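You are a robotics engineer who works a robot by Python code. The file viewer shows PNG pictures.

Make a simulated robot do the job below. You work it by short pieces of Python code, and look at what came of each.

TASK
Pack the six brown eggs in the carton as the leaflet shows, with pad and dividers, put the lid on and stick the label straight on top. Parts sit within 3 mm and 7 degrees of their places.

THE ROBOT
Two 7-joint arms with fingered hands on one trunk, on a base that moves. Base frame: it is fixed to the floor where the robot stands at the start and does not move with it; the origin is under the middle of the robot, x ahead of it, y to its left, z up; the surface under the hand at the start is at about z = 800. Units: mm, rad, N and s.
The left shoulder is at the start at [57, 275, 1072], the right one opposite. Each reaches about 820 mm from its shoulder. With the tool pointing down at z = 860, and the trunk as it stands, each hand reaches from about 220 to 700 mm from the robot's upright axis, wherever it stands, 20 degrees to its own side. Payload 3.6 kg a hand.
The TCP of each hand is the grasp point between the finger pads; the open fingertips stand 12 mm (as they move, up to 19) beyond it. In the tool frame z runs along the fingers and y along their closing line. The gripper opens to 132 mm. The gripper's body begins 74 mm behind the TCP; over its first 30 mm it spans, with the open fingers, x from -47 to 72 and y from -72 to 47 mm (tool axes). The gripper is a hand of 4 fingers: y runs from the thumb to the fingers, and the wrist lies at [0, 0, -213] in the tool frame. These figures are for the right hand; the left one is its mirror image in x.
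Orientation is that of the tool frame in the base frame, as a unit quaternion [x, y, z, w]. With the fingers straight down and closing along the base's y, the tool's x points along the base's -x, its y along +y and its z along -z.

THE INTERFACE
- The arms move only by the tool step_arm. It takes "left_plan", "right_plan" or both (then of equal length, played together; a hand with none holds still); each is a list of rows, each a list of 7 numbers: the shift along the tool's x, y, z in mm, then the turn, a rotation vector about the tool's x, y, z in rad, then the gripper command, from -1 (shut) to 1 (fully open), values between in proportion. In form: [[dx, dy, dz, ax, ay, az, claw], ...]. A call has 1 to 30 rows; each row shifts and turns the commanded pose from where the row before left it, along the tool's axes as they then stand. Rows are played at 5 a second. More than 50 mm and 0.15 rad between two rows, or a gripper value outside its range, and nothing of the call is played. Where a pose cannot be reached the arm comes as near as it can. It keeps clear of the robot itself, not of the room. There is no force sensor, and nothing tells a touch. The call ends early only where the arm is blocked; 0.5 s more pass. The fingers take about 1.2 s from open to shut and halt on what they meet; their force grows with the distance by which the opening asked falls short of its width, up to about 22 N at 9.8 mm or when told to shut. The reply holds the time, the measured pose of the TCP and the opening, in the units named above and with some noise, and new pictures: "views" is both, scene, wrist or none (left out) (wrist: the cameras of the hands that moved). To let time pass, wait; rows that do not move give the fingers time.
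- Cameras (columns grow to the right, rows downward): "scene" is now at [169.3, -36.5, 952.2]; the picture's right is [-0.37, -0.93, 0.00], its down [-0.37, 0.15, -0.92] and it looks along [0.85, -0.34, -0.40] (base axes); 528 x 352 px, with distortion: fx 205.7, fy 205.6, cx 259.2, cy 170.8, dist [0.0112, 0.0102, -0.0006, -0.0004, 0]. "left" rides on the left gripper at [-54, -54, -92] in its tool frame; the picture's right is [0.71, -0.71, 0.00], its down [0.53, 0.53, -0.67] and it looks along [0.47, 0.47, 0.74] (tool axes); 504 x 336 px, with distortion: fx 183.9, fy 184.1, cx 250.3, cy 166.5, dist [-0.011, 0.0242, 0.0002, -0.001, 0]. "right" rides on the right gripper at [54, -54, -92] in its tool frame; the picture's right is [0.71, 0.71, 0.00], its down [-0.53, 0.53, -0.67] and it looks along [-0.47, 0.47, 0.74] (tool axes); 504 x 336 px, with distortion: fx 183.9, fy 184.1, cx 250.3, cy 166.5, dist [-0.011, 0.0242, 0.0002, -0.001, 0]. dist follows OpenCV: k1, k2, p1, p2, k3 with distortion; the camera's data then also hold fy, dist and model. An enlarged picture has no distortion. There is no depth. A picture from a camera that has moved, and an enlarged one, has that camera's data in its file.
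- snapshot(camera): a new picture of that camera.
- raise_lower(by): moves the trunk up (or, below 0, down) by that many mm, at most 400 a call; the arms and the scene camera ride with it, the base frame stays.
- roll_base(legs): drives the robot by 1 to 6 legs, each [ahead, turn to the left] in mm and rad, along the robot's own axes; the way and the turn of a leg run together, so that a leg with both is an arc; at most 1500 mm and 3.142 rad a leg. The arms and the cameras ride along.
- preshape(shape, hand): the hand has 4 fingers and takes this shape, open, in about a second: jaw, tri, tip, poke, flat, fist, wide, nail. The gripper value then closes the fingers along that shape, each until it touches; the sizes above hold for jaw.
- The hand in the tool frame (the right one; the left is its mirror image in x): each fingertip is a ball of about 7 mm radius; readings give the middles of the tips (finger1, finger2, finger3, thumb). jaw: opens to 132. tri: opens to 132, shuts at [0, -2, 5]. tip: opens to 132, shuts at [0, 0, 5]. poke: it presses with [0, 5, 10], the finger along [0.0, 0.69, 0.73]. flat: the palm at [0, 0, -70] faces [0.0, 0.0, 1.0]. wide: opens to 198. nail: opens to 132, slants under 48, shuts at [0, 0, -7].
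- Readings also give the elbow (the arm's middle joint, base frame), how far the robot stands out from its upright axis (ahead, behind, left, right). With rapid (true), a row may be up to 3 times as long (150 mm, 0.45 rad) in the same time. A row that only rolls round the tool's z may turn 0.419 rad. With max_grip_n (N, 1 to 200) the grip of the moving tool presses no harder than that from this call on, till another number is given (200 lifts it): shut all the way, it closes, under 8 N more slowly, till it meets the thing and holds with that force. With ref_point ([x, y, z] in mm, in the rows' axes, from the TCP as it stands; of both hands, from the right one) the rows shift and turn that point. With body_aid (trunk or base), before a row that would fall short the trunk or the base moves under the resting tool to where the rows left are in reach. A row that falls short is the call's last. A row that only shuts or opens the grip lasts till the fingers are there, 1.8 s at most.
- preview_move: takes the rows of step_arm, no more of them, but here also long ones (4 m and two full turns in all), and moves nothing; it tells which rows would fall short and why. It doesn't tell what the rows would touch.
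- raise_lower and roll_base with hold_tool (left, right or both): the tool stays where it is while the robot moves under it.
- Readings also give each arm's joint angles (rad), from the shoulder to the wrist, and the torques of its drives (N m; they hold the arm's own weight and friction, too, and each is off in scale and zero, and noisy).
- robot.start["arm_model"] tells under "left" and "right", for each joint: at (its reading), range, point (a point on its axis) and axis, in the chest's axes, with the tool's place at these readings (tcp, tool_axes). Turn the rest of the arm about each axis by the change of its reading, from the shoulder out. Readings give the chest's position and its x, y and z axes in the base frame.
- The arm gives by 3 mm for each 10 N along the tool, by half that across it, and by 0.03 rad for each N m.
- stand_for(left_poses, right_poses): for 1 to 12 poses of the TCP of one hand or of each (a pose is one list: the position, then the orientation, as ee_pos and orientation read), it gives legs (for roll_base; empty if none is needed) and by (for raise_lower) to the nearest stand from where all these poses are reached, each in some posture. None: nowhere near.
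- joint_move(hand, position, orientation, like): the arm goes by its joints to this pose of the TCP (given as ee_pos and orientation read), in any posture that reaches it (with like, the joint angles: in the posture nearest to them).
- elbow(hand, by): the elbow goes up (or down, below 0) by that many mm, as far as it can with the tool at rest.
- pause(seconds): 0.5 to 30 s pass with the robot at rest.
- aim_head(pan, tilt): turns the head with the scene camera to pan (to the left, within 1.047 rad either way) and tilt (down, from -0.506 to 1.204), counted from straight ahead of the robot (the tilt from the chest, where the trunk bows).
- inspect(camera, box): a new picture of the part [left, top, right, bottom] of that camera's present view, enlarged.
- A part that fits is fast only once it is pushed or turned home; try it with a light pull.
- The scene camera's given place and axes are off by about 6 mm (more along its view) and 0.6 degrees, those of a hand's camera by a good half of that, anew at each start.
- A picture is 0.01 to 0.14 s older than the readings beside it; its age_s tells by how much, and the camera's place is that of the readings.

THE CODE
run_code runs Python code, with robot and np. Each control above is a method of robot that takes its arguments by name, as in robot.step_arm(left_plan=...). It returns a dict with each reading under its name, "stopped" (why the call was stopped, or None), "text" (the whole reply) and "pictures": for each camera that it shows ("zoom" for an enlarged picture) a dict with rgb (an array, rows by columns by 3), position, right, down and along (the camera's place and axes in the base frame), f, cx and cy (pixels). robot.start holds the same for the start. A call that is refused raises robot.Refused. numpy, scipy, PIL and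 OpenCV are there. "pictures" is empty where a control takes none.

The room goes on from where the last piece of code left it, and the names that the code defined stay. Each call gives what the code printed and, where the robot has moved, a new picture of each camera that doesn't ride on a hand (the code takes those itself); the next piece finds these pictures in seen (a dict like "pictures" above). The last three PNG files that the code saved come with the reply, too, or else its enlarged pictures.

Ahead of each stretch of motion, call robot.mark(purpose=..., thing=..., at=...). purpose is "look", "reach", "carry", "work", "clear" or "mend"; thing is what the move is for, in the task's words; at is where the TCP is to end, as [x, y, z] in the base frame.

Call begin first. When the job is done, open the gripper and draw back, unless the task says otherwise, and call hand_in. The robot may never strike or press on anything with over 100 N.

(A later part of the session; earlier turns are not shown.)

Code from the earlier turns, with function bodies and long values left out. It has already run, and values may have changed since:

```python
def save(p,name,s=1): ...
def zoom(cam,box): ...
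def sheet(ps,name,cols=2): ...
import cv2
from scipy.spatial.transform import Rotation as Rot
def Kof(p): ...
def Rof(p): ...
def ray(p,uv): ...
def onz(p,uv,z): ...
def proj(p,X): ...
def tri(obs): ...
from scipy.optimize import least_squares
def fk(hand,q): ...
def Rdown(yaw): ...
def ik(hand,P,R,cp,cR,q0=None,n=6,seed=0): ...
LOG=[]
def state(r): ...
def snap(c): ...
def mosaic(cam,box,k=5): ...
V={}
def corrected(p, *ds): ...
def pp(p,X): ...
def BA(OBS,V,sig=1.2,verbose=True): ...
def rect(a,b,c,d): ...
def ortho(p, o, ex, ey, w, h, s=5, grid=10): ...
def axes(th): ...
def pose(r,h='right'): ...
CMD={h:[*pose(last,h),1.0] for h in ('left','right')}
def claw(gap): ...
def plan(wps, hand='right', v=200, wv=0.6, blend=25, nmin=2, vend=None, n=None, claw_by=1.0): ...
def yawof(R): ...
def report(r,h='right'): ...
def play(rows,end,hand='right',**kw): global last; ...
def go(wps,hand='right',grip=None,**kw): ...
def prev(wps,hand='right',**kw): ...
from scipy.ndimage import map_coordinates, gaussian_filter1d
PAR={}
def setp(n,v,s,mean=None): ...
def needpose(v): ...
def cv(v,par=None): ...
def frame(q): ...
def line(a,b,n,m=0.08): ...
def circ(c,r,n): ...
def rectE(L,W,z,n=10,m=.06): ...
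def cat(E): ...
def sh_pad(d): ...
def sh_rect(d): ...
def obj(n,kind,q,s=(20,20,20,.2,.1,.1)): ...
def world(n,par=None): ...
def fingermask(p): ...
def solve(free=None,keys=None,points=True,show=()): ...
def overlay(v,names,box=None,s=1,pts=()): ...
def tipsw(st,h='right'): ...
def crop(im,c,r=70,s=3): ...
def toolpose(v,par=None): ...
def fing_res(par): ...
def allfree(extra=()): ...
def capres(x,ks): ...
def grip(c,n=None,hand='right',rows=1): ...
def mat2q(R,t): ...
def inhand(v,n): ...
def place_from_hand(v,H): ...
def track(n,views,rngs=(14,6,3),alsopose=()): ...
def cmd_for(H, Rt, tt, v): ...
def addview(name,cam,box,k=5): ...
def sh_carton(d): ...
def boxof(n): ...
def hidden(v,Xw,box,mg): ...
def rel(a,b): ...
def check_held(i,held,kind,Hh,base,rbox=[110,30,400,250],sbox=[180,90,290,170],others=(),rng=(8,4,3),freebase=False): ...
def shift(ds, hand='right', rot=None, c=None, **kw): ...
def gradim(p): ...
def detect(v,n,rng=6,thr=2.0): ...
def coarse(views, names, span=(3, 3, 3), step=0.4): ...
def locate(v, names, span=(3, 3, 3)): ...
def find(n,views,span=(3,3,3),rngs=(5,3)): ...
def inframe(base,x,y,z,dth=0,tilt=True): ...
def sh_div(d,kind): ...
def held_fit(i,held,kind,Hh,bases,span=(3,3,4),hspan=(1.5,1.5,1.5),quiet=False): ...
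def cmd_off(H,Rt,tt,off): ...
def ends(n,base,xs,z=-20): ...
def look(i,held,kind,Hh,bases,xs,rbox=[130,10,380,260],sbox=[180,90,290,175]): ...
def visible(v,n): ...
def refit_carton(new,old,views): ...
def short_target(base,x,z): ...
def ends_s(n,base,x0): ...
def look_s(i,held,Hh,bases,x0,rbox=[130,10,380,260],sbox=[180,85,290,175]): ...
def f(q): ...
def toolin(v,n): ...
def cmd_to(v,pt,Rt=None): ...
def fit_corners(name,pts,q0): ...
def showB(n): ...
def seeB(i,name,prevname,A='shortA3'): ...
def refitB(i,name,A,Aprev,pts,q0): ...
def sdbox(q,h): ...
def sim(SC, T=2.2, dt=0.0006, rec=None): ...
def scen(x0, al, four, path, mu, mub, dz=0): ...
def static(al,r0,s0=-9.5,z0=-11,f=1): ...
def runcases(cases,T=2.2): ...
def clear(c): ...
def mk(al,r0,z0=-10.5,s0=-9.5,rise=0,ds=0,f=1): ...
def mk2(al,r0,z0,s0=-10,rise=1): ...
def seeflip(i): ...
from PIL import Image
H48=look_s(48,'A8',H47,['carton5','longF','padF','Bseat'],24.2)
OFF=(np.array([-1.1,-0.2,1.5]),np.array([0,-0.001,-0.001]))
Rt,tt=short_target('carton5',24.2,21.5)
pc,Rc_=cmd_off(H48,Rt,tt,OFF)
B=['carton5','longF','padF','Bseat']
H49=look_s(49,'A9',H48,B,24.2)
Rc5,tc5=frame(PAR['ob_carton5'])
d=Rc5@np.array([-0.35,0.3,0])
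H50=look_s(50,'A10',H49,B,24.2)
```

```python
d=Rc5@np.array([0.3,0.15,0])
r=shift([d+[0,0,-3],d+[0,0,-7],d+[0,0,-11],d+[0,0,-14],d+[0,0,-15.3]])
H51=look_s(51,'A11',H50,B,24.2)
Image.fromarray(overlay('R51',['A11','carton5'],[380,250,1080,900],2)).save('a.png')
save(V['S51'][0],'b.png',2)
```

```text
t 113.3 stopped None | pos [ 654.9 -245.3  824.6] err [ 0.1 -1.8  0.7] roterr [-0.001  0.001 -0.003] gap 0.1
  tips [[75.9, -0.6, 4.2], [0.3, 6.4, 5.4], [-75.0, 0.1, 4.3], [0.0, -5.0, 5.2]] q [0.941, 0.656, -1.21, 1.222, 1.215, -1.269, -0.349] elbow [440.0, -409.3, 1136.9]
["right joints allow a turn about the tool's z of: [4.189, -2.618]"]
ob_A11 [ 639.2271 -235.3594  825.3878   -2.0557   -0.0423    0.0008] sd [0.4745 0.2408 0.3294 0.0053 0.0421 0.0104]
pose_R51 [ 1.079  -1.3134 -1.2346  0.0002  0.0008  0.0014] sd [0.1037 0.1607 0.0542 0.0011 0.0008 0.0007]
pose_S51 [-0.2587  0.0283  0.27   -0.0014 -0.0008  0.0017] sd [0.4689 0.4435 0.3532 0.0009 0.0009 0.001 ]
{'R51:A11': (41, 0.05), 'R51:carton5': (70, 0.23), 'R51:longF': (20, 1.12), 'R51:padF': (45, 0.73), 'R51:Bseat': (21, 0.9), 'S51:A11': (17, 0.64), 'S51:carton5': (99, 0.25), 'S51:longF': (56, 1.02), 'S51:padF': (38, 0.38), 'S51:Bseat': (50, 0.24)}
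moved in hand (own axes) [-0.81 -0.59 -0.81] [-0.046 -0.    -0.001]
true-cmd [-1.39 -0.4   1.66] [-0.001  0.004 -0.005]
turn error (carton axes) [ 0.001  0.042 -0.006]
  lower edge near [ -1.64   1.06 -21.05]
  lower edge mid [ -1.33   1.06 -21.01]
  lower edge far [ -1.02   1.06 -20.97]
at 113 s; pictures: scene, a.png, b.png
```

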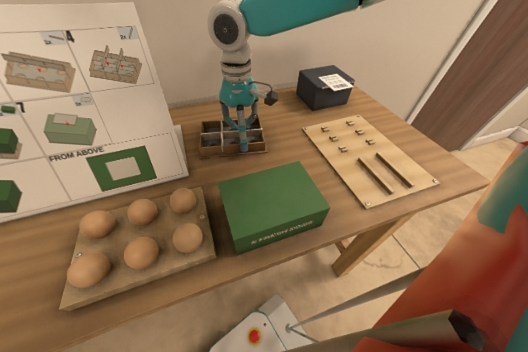

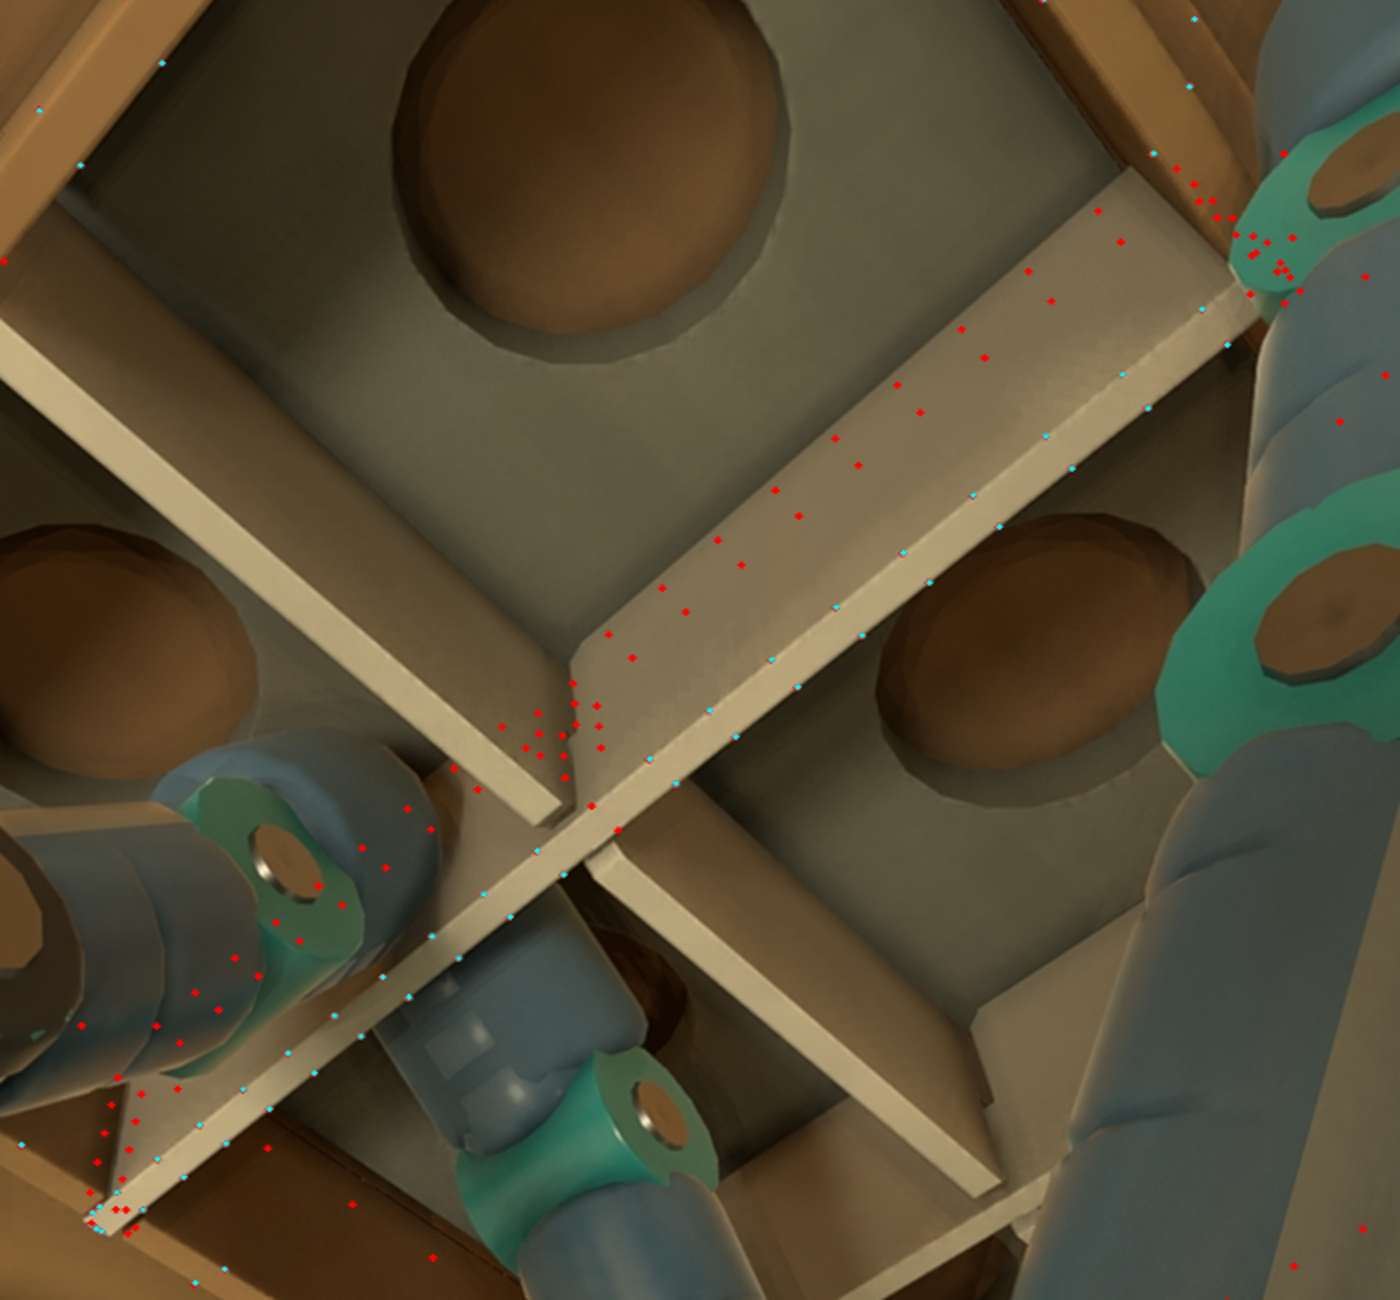

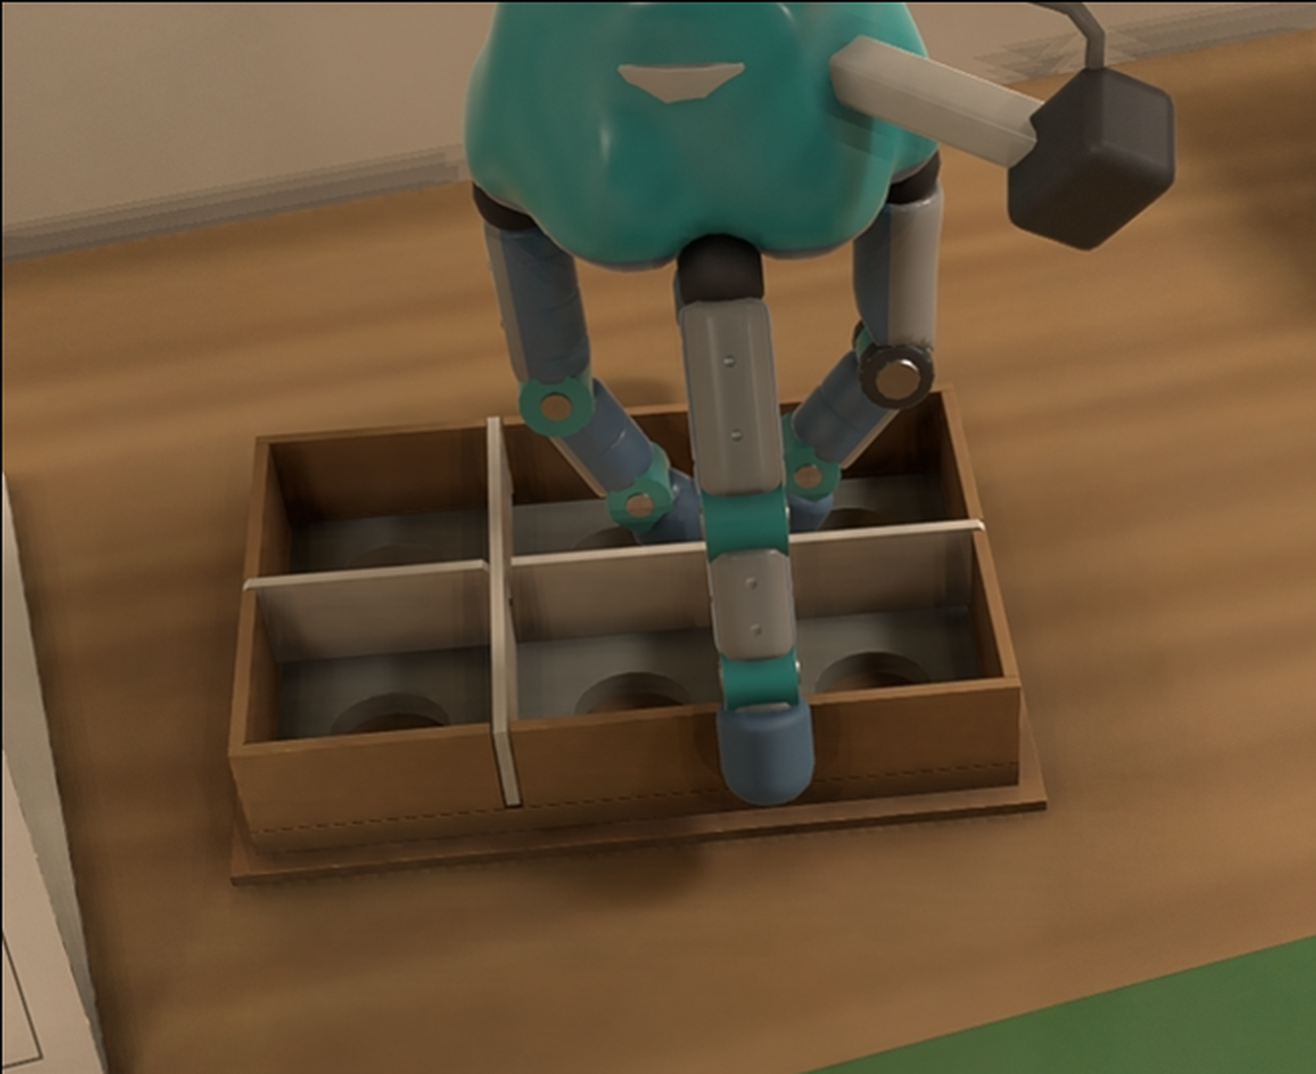

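```python
robot.mark(purpose='clear',thing='second short divider',at=[654.,-244.,880.])
r=grip(claw(24))
addview('R52','right',[130,10,380,260],5)
save(V['R52'][0],'a.png')
addview('E1','scene',[50,165,230,320],6); save(V['E1'][0],'b.png')
```

```text
t 114.8 stopped None | pos [ 655.3 -245.2  824.4] err [ 0.5 -1.7  0.5] roterr [-0.001  0.001 -0.003] gap 24.3
  tips [[95.2, -0.2, -7.9], [-0.1, 18.4, 5.1], [-91.4, -0.1, -5.1], [0.0, -19.1, 4.0]] q [0.941, 0.654, -1.21, 1.22, 1.213, -1.269, -0.349] elbow [440.8, -408.9, 1138.8]
["right joints allow a turn about the tool's z of: [4.189, -2.618]"]
at 115 s; pictures: scene, a.png, b.png
```

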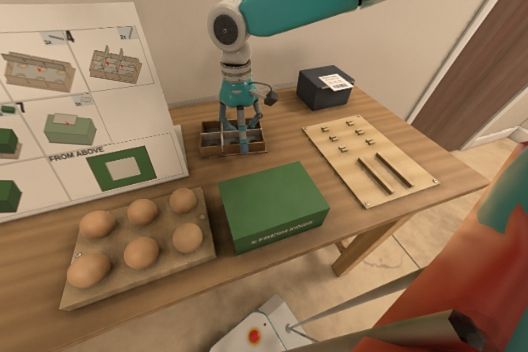

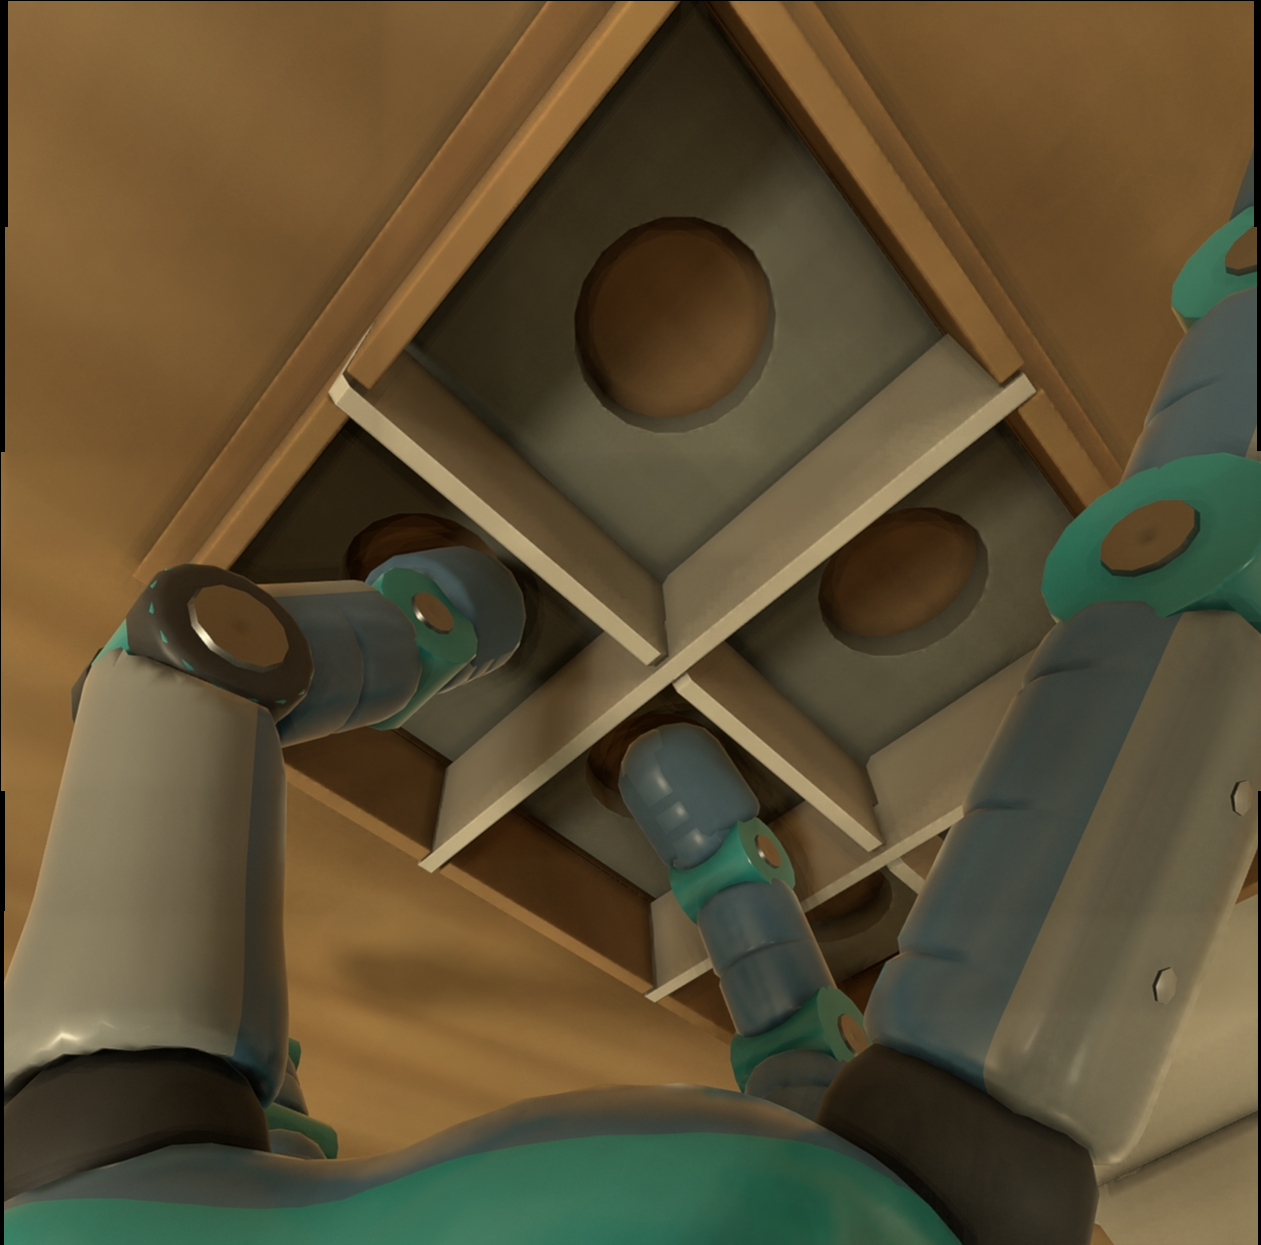

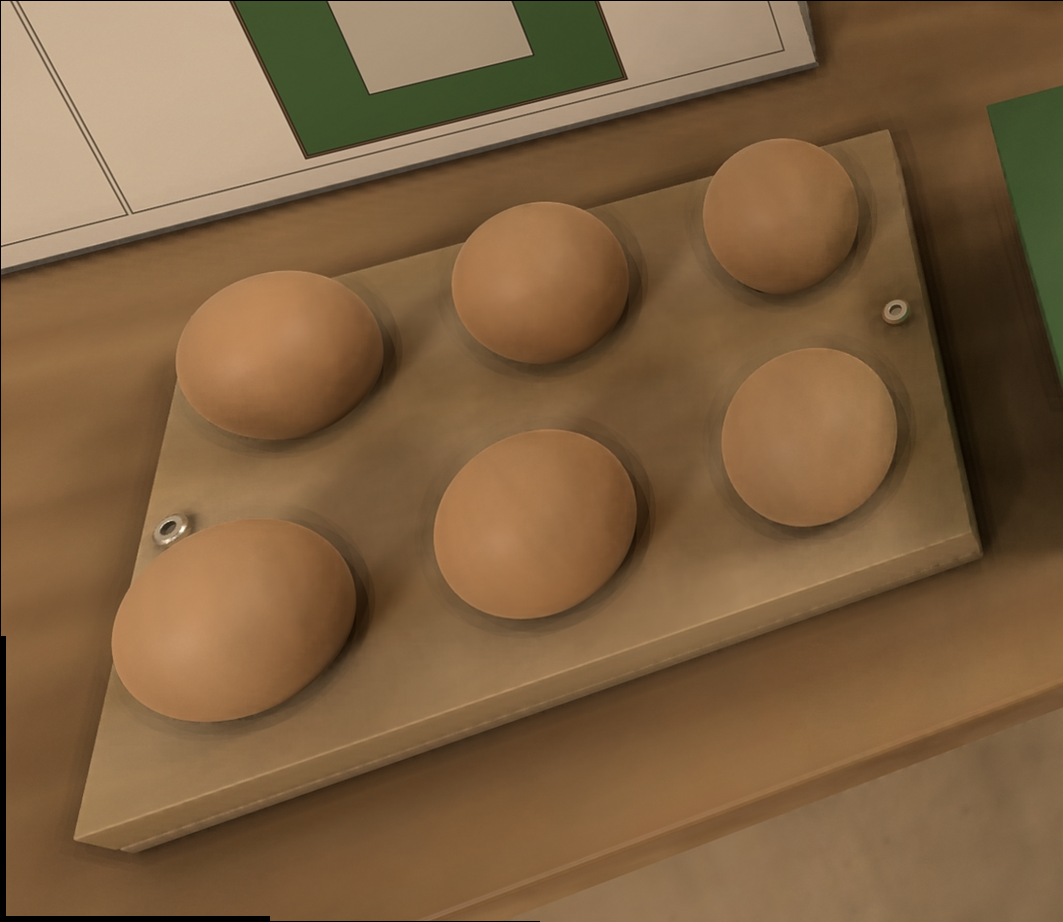

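```python
for k in V:
    if not (k[0] in 'RS' and k[1:].isdigit() and int(k[1:])>3):
        p=V[k][0]; print(k,V[k][1:],np.round(p['position'],1),np.round(p['along'],2),p['rgb'].shape,round(p['f'],1))
```

```text
zs0 ('scene', 'S0') [169.3 -36.5 952.2] [ 0.85 -0.34 -0.4 ] (354, 528, 3) 1234.8
zs1 ('scene', 'S0') [169.3 -36.5 952.2] [ 0.85 -0.34 -0.4 ] (354, 528, 3) 1245.3
zs2 ('scene', 'S0') [169.3 -36.5 952.2] [ 0.85 -0.34 -0.4 ] (354, 528, 3) 1102.0
zs3 ('scene', 'S0') [169.3 -36.5 952.2] [ 0.85 -0.34 -0.4 ] (354, 528, 3) 714.6
zr0 ('right', 'R0') [ 374.7 -441.6 1141.7] [ 0.47  0.47 -0.74] (332, 504, 3) 762.3
zr1 ('right', 'R0') [ 374.7 -441.6 1141.7] [ 0.47  0.47 -0.74] (332, 504, 3) 472.9
zr2 ('right', 'R0') [ 374.7 -441.6 1141.7] [ 0.47  0.47 -0.74] (332, 504, 3) 687.4
zr3 ('right', 'R0') [ 374.7 -441.6 1141.7] [ 0.47  0.47 -0.74] (332, 504, 3) 512.8
MS1 ('scene', 'S1') [ 167.4  -36.5 1174.1] [ 0.85 -0.34 -0.4 ] (899, 1873, 3) 1028.5
MS2 ('scene', 'S2') [ 296.9  -46.3 1134. ] [ 0.55 -0.37 -0.75] (1347, 2251, 3) 1028.5
MR1 ('right', 'R1') [ 376.1 -442.4 1361.3] [ 0.47  0.47 -0.74] (1145, 1152, 3) 919.5
MR2 ('right', 'R2') [ 529.5 -441.  1361.9] [ 0.47  0.47 -0.74] (1145, 1053, 3) 919.5
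R3 ('right', 'R3') [ 344.2 -520.5  955.8] [ 0.17  0.65 -0.74] (1074, 1515, 3) 735.6
S3 ('scene', 'S3') [ 296.6  -46.3 1136.4] [ 0.55 -0.37 -0.75] (925, 948, 3) 1234.2
S26b ('scene', 'S26') [ 296.8  -46.4 1137.3] [ 0.55 -0.37 -0.75] (352, 526, 3) 1234.2
R26b ('right', 'R26') [ 428.7 -543.1  917.7] [ 0.18  0.65 -0.74] (599, 726, 3) 1103.4
S30b ('scene', 'S30') [ 296.8  -46.3 1134.9] [ 0.55 -0.37 -0.75] (352, 526, 3) 1234.2
R30b ('right', 'R30') [ 489.5 -521.8  910. ] [-0.22  0.73 -0.65] (509, 605, 3) 1103.4
S31b ('scene', 'S31') [ 296.9  -46.3 1134.8] [ 0.55 -0.37 -0.75] (352, 526, 3) 1234.2
R31b ('right', 'R31') [ 489.9 -522.7  913.5] [-0.22  0.73 -0.65] (509, 605, 3) 1103.4
E1 ('scene', 'E1') [ 297.   -46.3 1137.1] [ 0.55 -0.37 -0.75] (922, 1063, 3) 1234.2
at 115 s; pictures: none, as the robot has not moved
```

```python
def egg_edges(p,c,rad,n=72,rng=0.25):
    """edge points of a sphere-like outline, searched along radial lines"""
    im=p['rgb'].astype(float)
    o=p['position']; a=c-o; D=np.linalg.norm(a); a/=D
    u=np.cross(a,[0,0,1.]); u/=np.linalg.norm(u); w=np.cross(a,u)
    al=np.arcsin(rad/D); out=[]
    ss=np.linspace(1-rng,1+rng,161)
    for ph in np.linspace(0,2*np.pi,n,endpoint=False):
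        dirs=a[None]*np.cos(al*ss)[:,None]+(u*np.cos(ph)+w*np.sin(ph))[None]*np.sin(al*ss)[:,None]
        uv=pp(p,o+dirs*D)
        if uv.min()<3 or uv[:,0].max()>im.shape[1]-3 or uv[:,1].max()>im.shape[0]-3: continue
        col=np.stack([map_coordinates(im[...,k],[uv[:,1],uv[:,0]],order=1) for k in range(3)],1)
        L=np.linalg.norm(uv[-1]-uv[0]); sg=max(1.0,1.0*160/L)
        g=np.linalg.norm(gaussian_filter1d(col,sg,axis=0,order=1),axis=1)
        g[:6]=0; g[-6:]=0
        i=int(np.argmax(g)); 
        if g[i]*160/L>1.2: out.append(uv[i])
    return np.array(out)
def rays(p,uv):
    d=np.c_[(uv[:,0]-p['cx'])/p['f'],(uv[:,1]-p['cy'])/p['f'],np.ones(len(uv))]
    d=d@np.array([p['right'],p['down'],p['along']]); return d/np.linalg.norm(d,axis=1)[:,None]
def egg_res(q,obs):
    c=q[:3]; a=q[3]; cz=q[4] if len(q)>4 else a; S=np.array([1,1,a/cz]); r=[]
    for p,uv in obs:
        d=rays(p,uv)*S; d/=np.linalg.norm(d,axis=1)[:,None]; m=(c-p['position'])*S
        r.append(np.linalg.norm(np.cross(d,m),axis=1)-a)
    return np.concatenate(r)
pE=cv('E1'); p1=cv('MS1'); p2=cv('MS2')
uvs=[(809,437),(535,524),(234,620),(781,216),(541,282),(280,355)]
EG=[]
for uv in uvs:
    c=np.array(onz(pE,uv,835.)); q=np.r_[c,21.]
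    e=egg_edges(pE,c,21.)
    s=least_squares(lambda x:egg_res(np.r_[x,21.],[(pE,e)]),c,loss='soft_l1',f_scale=0.1); c=s.x
    for it,rg in enumerate((0.3,0.12)):
        obs=[(p,egg_edges(p,q[:3] if it else c,q[3],rng=rg)) for p in (pE,p1,p2)]
        obs=[o for o in obs if len(o[1])>10]
        s=least_squares(egg_res,np.r_[c,21.] if it==0 else q,args=(obs,),loss='cauchy',f_scale=0.15); q=s.x
    s5=least_squares(egg_res,np.r_[q,q[3]],args=(obs,),loss='cauchy',f_scale=0.15)
    print(np.round(c,1),'|',np.round(q,2),np.median(abs(s.fun)).round(3),[len(o[1]) for o in obs],'| spheroid',np.round(s5.x,2),np.median(abs(s5.fun)).round(3))
    EG.append(q)
EG=np.array(EG)
print([np.round(onz(pE,uv,797.2),1) for uv in [(983,555),(131,853)]])
```

```text
[450.4 -27.1 840.2] | [453.45 -26.68 834.4   21.47] 0.235 [72, 72, 72] | spheroid [452.7  -26.95 835.5   20.96  23.43] 0.105
[466.5  34.2 841.4] | [469.04  35.35 836.89  21.39] 0.304 [72, 72, 72] | spheroid [469.54  35.5  835.89  20.96  23.34] 0.08
[480.5  93.9 845.4] | [485.83  97.85 837.01  21.47] 0.397 [72, 72, 72] | spheroid [486.75  98.03 835.46  20.96  24.07] 0.139
[513.3 -45.4 844.8] | [518.57 -45.43 838.19  21.2 ] 0.341 [72, 72, 72] | spheroid [520.48 -45.5  835.08  20.99  23.58] 0.133
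[528.9  15.2 845.7] | [534.81  16.69 838.43  21.44] 0.406 [72, 72, 72] | spheroid [537.83  17.23 834.34  21.07  24.22] 0.124
[541.6  74.  849.9] | [552.91  79.42 837.61  21.5 ] 0.391 [72, 72, 72] | spheroid [554.12  79.57 835.25  21.01  24.12] 0.137
[array([416. , -50. , 797.2]), array([468.9, 143.5, 797.2])]
at 115 s; pictures: none, as the robot has not moved
```

```python
save(V['MS1'][0],'a.png'); 
p=robot.start['pictures']['scene']; save(p,'b.png',3)
```

```text
at 115 s; pictures: a.png, b.png
```

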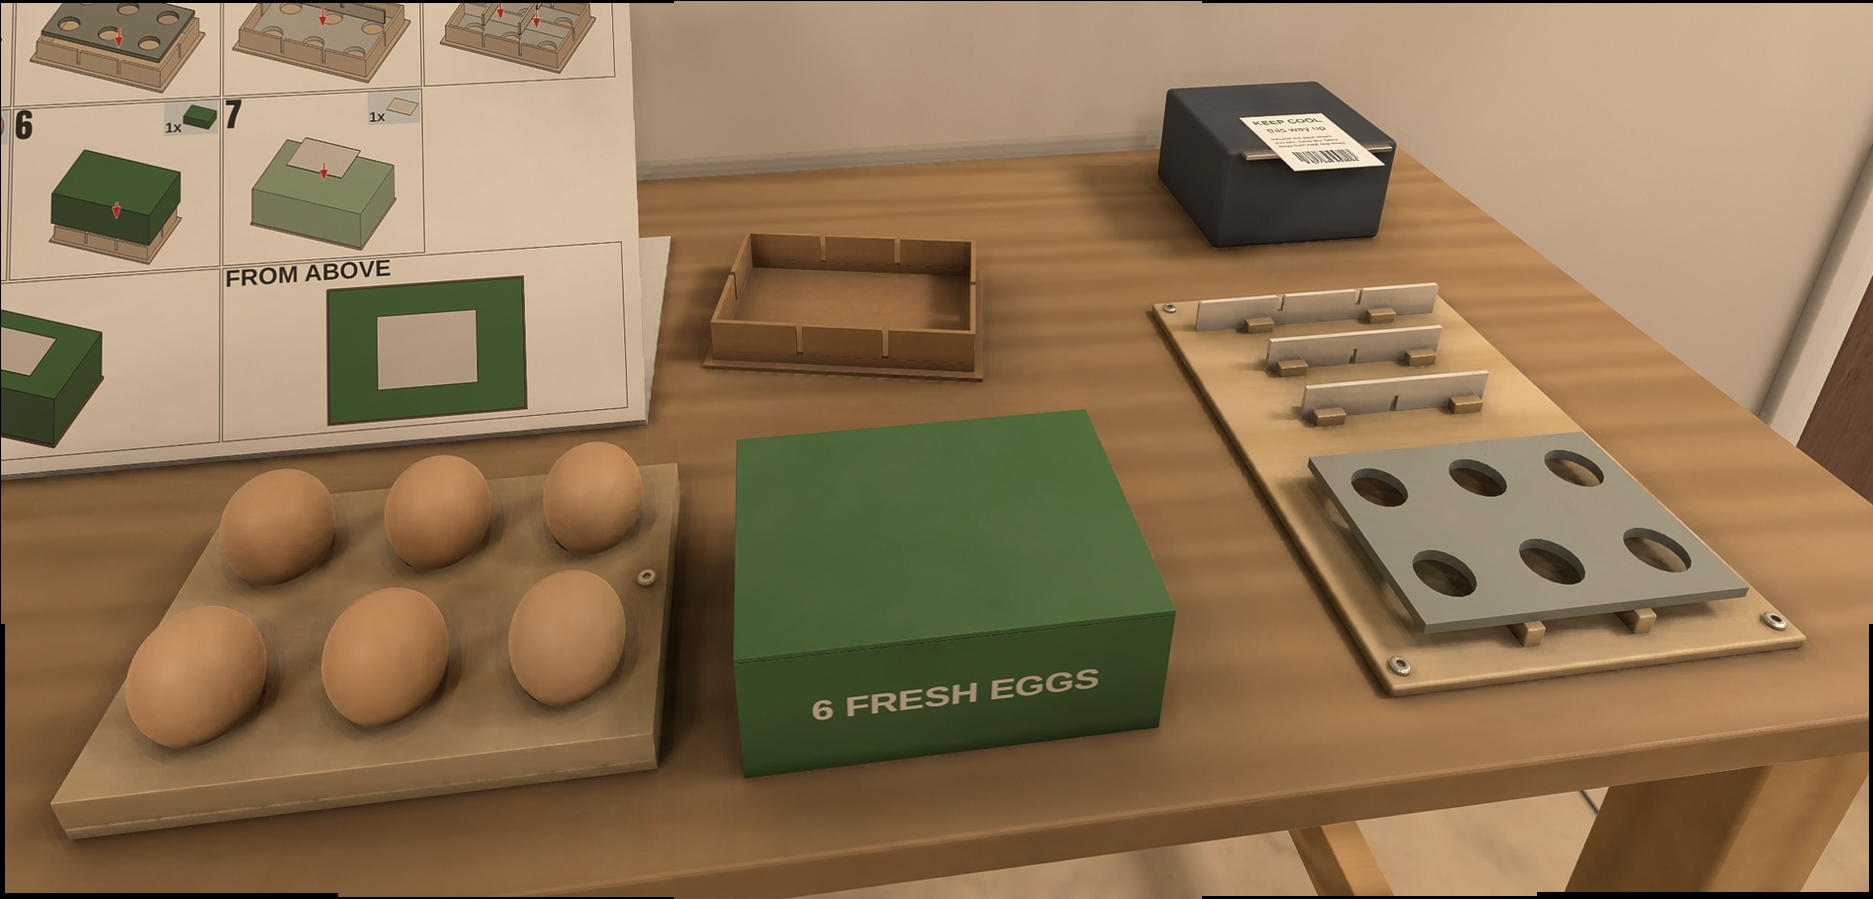

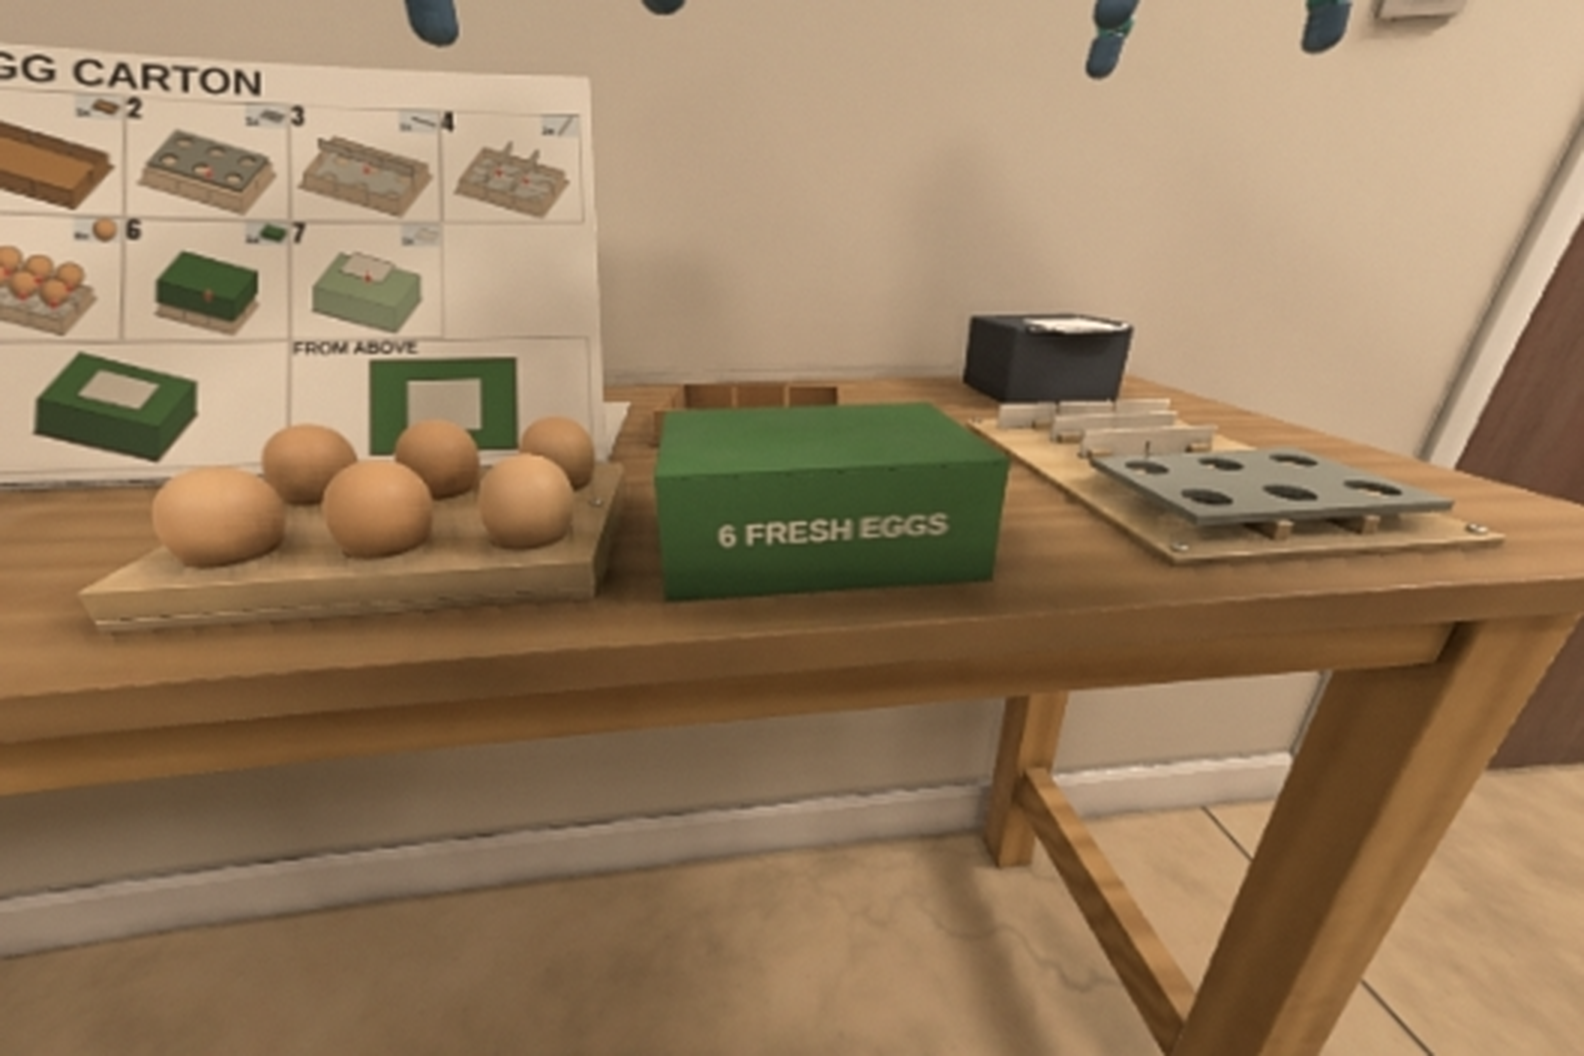

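```python
ps=robot.start['pictures']['scene']
K=np.array([[ps['f'],0,ps['cx']],[0,ps.get('fy',ps['f']),ps['cy']],[0,0,1]])
und=cv2.undistort(np.ascontiguousarray(ps['rgb']),K,np.array(ps['dist']))
k=4; big=cv2.resize(und,None,fx=k,fy=k,interpolation=cv2.INTER_CUBIC)
p0v=dict(V['zs0'][0]); 
for kk in ('position','right','down','along'): p0v[kk]=np.array(ps[kk],float)
p0v.update(rgb=big,f=ps['f']*k,cx=(ps['cx']+.5)*k-.5,cy=(ps['cy']+.5)*k-.5)
V['MS0']=(p0v,'scene','S0'); p0c=cv('MS0')
def egg_res2(q,obs):
    c=q[:3]; a,cu,cd=q[3:6]; Re=Rot.from_rotvec([q[6],q[7],0]).as_matrix() if len(q)>6 else np.eye(3); r=[]
    for p,uv in obs:
        d0=rays(p,uv)@Re; m0=(c-p['position'])@Re; rr=[]
        for cz in (cu,cd):
            S=np.array([1,1,a/cz]); d=d0*S; d/=np.linalg.norm(d,axis=1)[:,None]; m=m0*S
            v=d*(d@m)[:,None]-m
            rr.append((np.linalg.norm(v,axis=1)-a,v[:,2]))
        r.append(np.where(rr[0][1]>0,rr[0][0],rr[1][0]))
    return np.concatenate(r)
EG2=[];EOBS=[]
for q in EG:
    obs=[(p,egg_edges(p,q[:3]-[0,0,1],22.,rng=0.2)) for p in (pE,p1,p2,p0c)]
    s=least_squares(egg_res2,np.r_[q[:3],21,21,27],args=(obs,),loss='cauchy',f_scale=0.2)
    s=least_squares(egg_res2,s.x,args=(obs,),loss='cauchy',f_scale=0.1)
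    print(np.round(s.x,2),np.median(abs(s.fun)).round(3),[len(o[1]) for o in obs]); EG2.append(s.x); EOBS.append(obs)
EG2=np.array(EG2)
def egg_pts(q):
    c=q[:3]; a,cu,cd=q[3:6]; Re=Rot.from_rotvec([q[6],q[7],0]).as_matrix() if len(q)>6 else np.eye(3)
    la,lo=np.meshgrid(np.linspace(-np.pi/2,np.pi/2,61),np.linspace(0,2*np.pi,90)); la=la.ravel(); lo=lo.ravel()
    return c+np.c_[a*np.cos(la)*np.cos(lo),a*np.cos(la)*np.sin(lo),np.where(la>0,cu,cd)*np.sin(la)]@Re.T
def draw_eggs(p,qs,s=1,box=None,pts=()):
    im=cv2.resize(np.ascontiguousarray(p['rgb']),None,fx=s,fy=s,interpolation=cv2.INTER_CUBIC)
    for q in qs:
        uv=(pp(p,egg_pts(q))+.5)*s-.5; h=cv2.convexHull((uv*16).astype(np.int32))
        cv2.polylines(im,[h],True,(0,255,255),1,cv2.LINE_AA,4)
    for e in pts:
        for u in e: cv2.circle(im,tuple((((u+.5)*s-.5)*16).astype(int)),24,(255,0,0),-1,cv2.LINE_AA,4)
    if box: im=im[box[1]*s:box[3]*s,box[0]*s:box[2]*s]
    return im
Image.fromarray(draw_eggs(p1,EG2,2,[100,420,680,780])).save('a.png')
Image.fromarray(draw_eggs(p0c,EG2,2,[170,520,850,800])).save('b.png')
```

```text
[452.62 -26.96 835.52  20.95  23.59  23.15] 0.133 [72, 72, 72, 72]
[469.28  35.4  836.39  20.92  23.09  23.66] 0.106 [72, 72, 72, 72]
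[486.55  97.9  836.4   20.93  22.85  25.96] 0.154 [72, 72, 72, 72]
[520.1  -45.5  836.6   20.86  21.92  27.11] 0.188 [72, 72, 72, 67]
[537.05  17.07 836.06  20.98  22.79  26.07] 0.151 [72, 72, 72, 69]
[554.26  79.61 835.93  20.99  22.87  25.88] 0.136 [72, 72, 72, 67]
at 115 s; pictures: a.png, b.png
```

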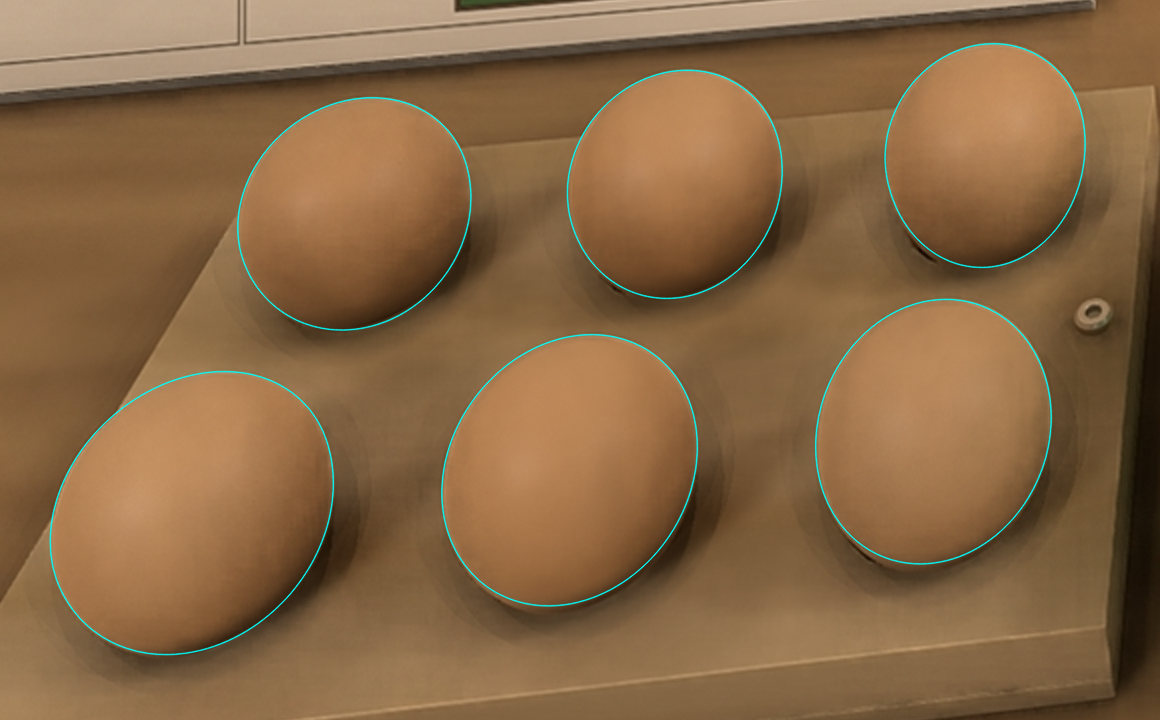

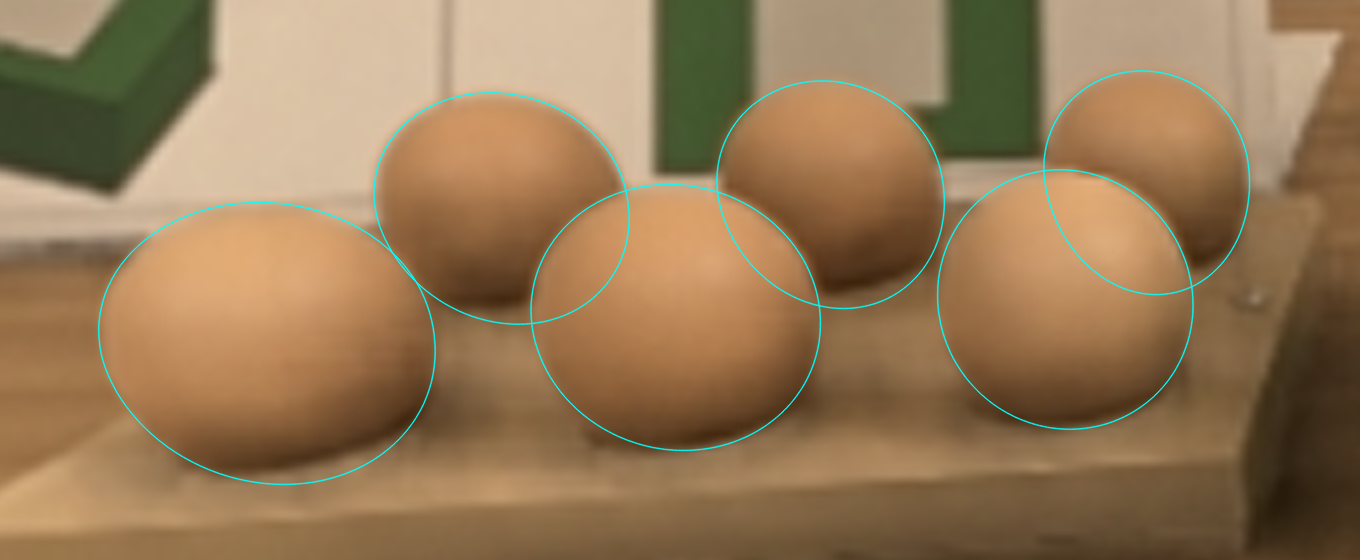

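```python
def r1(p,uv): return rays(p,np.array([uv],float))[0]
b=np.array(onz(p1,(647,424),797.2)); bl=np.array(onz(p1,(3,478),797.2)); print(b,bl,np.arctan2(*(bl-b)[[1,0]])-np.pi/2)
thT=-0.27; XT=np.array([np.sin(thT),-np.cos(thT),0]); YT=np.array([np.cos(thT),np.sin(thT),0])
def onplane(p,uv,o,n): d=r1(p,uv); return p['position']+d*((o-p['position'])@n)/(d@n)
e1=onplane(p1,(627,5),b,XT); e2=onplane(p0c,(589*4/3,77*4/3),b,XT); print(e1,e2,(e1-b)@YT/(e1-b)[2],(e2-b)@YT/(e2-b)[2])
# triangulate the edge from two camera places
pS=cv('S45'); ps_=snap('scene')
n1=np.cross(r1(p1,(647,424)),r1(p1,(627,5))); n0=np.cross(r1(p0c,(604*4/3,440*4/3)),r1(p0c,(589*4/3,77*4/3)))
print(np.cross(n0,n1)/np.cross(n0,n1)[2])
save(V['MS2'][0],'c.png'); Image.fromarray(cv2.resize(V['MS2'][0]['rgb'],None,fx=.7,fy=.7,interpolation=cv2.INTER_AREA)).save('a.png')
print([np.round(onplane(pE,uv,np.array(onz(pE,(983,555),797.2)),YT),1) for uv in [(974,531)]])
```

```text
[602.486 -80.203 797.2  ] [686.586 223.359 797.2  ] -0.2702655311001405
[ 697.323 -106.45   997.853] [ 729.343 -115.312 1063.272] 0.4904106402093297 0.4946995654785579
[ 0.675 -0.161  1.   ]
[array([415.9, -50.4, 815. ])]
at 115 s; pictures: a.png
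```

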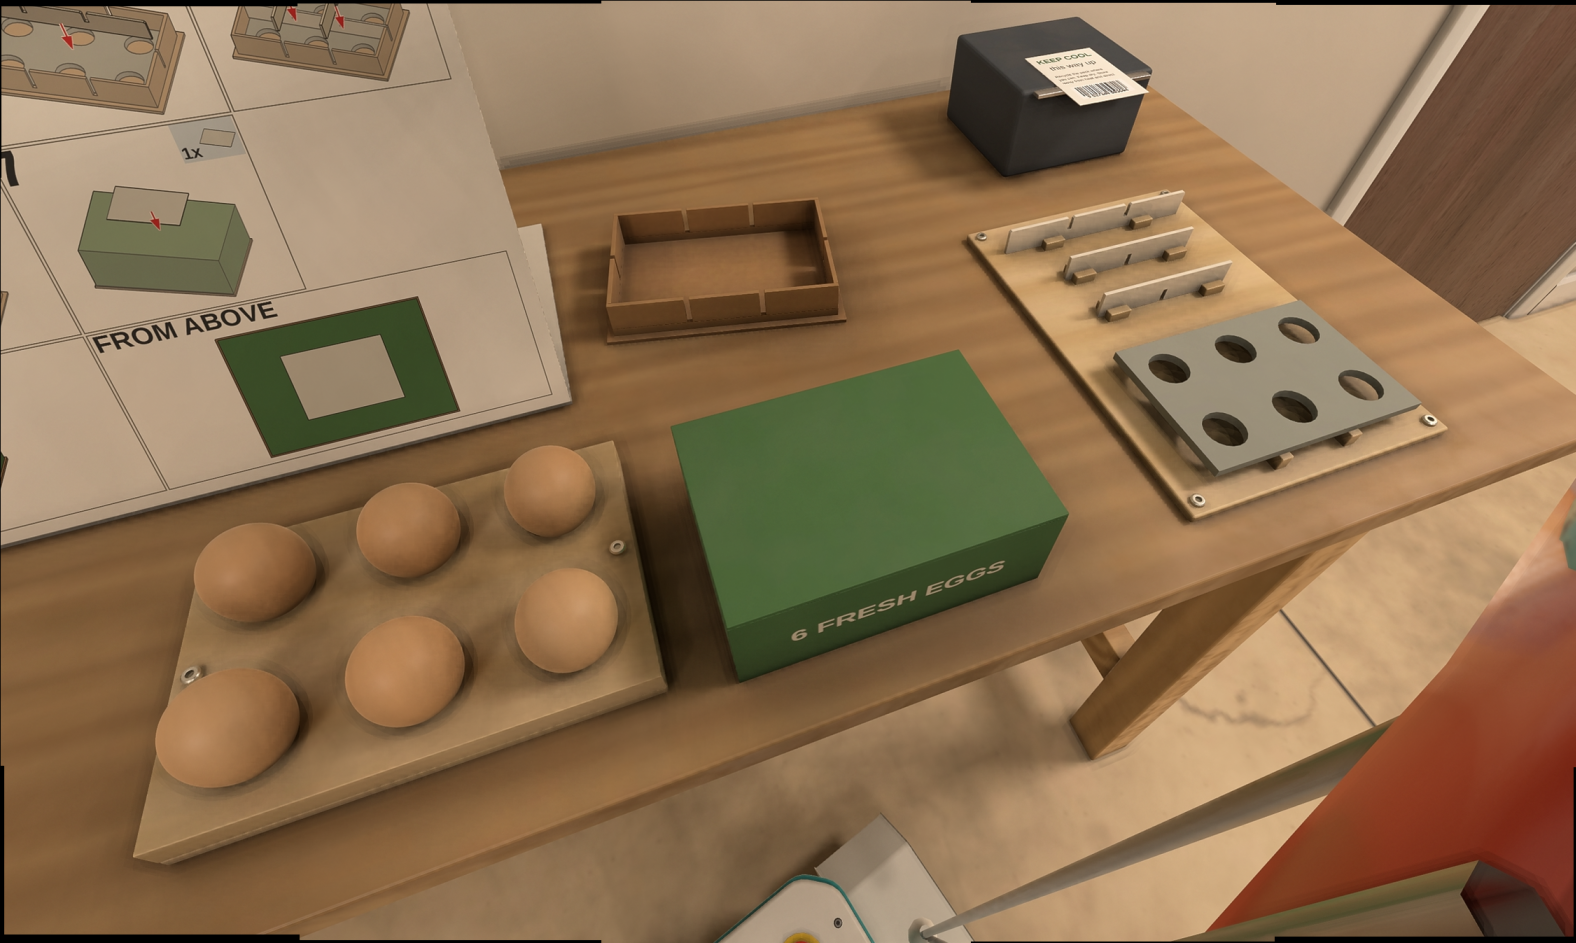

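```python
def tri2(obs):
    A=np.zeros((3,3)); bb=np.zeros(3)
    for p,uv in obs:
        d=r1(p,uv); M=np.eye(3)-np.outer(d,d); A+=M; bb+=M@p['position']
    return np.linalg.solve(A,bb)
b=tri2([(p1,(648,420)),(p2,(571/.7,401/.7))]); print('corner',b)
b2=tri2([(p1,(670,237)),(p2,(542/.7,225/.7))]); print('base far',b2)
b3=tri2([(p1,(614,77)),(p2,(451/.7,79/.7))]); b4=tri2([(p1,(628,407)),(p2,(552/.7,394/.7))]); print(b3,b4,(b3-b4)@YT/(b3-b4)[2],(b3-b4)@XT)
e1=onplane(p1,(627,5),b,XT); e2=onplane(p0c,(589*4/3,77*4/3),b,XT); print(e1,e2)
LB=b; LT=e2
def leaf_dist(P):
    """distance of points to the leaflet panel"""
    up=(LT-LB); L=np.linalg.norm(up); up=up/L
    d=np.atleast_2d(P)-LB; a=np.clip(d@up,0,L); x=np.clip(d@XT,-500,0)
    return np.linalg.norm(d-a[:,None]*up-x[:,None]*XT,axis=1)
def cell(ix,iy,base='carton5'):
    Rc,tc=frame(PAR['ob_'+base]); return tc+Rc@np.array([48.45*ix,24.22*iy,0])
for ix in(-1,0):
    for iy in (-1,1):
        c=cell(ix,iy); print(ix,iy,np.round(c,1),[int(leaf_dist(c+[0,0,h])[0]) for h in (20,60,100,140,180,220,260)])
for q in EG2[3:]: print([int(leaf_dist(q[:3]+[0,0,h])[0]) for h in (20,60,100,140,180,220,260)])
```

```text
corner [602.109 -80.362 799.914]
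base far [ 774.943 -128.303  805.295]
[691.023 -94.594 960.348] [604.68  -71.713 809.484] 0.5920421768153622 -0.9785408087731025
[ 695.506 -106.211  998.43 ] [ 727.414 -115.042 1062.884]
-1 -1 [ 650.  -159.7  826.4] [75, 67, 63, 65, 70, 80, 92]
-1 1 [ 693.  -182.   826.4] [110, 97, 87, 79, 74, 73, 78]
0 -1 [ 627.7 -202.7  826.4] [115, 111, 111, 113, 118, 125, 134]
0 1 [ 670.7 -225.   826.4] [141, 133, 126, 122, 121, 122, 125]
[104, 122, 139, 157, 175, 192, 210]
[104, 122, 139, 157, 175, 193, 210]
[104, 122, 139, 157, 175, 193, 210]
at 115 s; pictures: none, as the robot has not moved
```

```python
p0=CMD['right'][0].copy()
YE=-0.479+np.pi/4; RE=Rdown(YE)
r=go([(p0+[0,0,30],None,None),(p0+[-12,8,62],Rdown(-0.33),None)],v=170,blend=10)
r=robot.preshape(shape='jaw',hand='right'); last=r; CMD['right'][2]=1.0; report(r)
def pathcheck(rows,hs=(0,40,80,120,160)):
    p,R=CMD['right'][0].copy(),CMD['right'][1].copy(); out=[]
    for w in rows:
        p=p+R@np.array(w[:3]); R=R@Rot.from_rotvec(w[3:6]).as_matrix()
        out.append(list(np.round(p).astype(int))+[int(min(leaf_dist(p-R[:,2]*h)[0] for h in hs)),int((w[6]+1)*66)])
    return np.array(out)
OFFE=np.array([-0.7,-0.3,2.0])
def eggpick(q,h=9.0): return q[:3]+[0,0,h+7.6]-OFFE
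pk=eggpick(EG2[3])
wps=[(np.array([575,-135,908.]),Rdown(0.1),claw(60)),(pk+[4,-8,52],RE,claw(56)),(pk+[0,0,26],RE,claw(56))]
rows,end=plan(wps,v=200,blend=15); print(pathcheck(rows)); print(robot.preview_move(right_plan=rows)['text'][:400])
```

```text
t 116.0 stopped None | pos [ 642.9 -237.1  887.3] err [ 0.1 -1.6  1.4] roterr [0.001 0.004 0.001] gap 24.6
  tips [[96.5, 0.0, -9.7], [-0.1, 18.4, 5.1], [-96.1, 0.4, -9.2], [0.0, -19.1, 4.0]] q [1.012, 0.77, -1.211, 1.461, 1.262, -1.36, -0.367] elbow [440.7, -434.4, 1170.9]
["right joints allow a turn about the tool's z of: [4.189, -2.618]"]
t 116.9 stopped None | pos [ 643.  -237.2  886.8] err [ 0.2 -1.7  0.9] roterr [-0.001  0.006  0.003] gap 132.0
  tips [[74.3, 0.2, 5.2], [-0.2, 71.1, 5.8], [-73.2, 0.1, 5.0], [0.1, -72.5, 6.3]] q [1.012, 0.768, -1.211, 1.457, 1.264, -1.36, -0.367] elbow [440.7, -434.4, 1170.9]
[[ 637 -226  888  131  125]
 [ 622 -205  893  115  110]
 [ 607 -182  898   97   93]
 [ 591 -159  903   86   76]
 [ 575 -135  907   83   60]
 [ 558 -107  906   87   58]
 [ 540  -79  905  101   57]
 [ 526  -55  900  115   56]
 [ 522  -48  885  114   56]
 [ 521  -45  877  112   56]]
every row is in reach
right fingertips at the last pose, as now bent (base frame): [[450.0, -69.0, 873.0], [499.0, 22.0, 872.0], [590.0, -25.0, 873.0], [542.0, -116.0, 872.0]]
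at 117 s; pictures: scene
```

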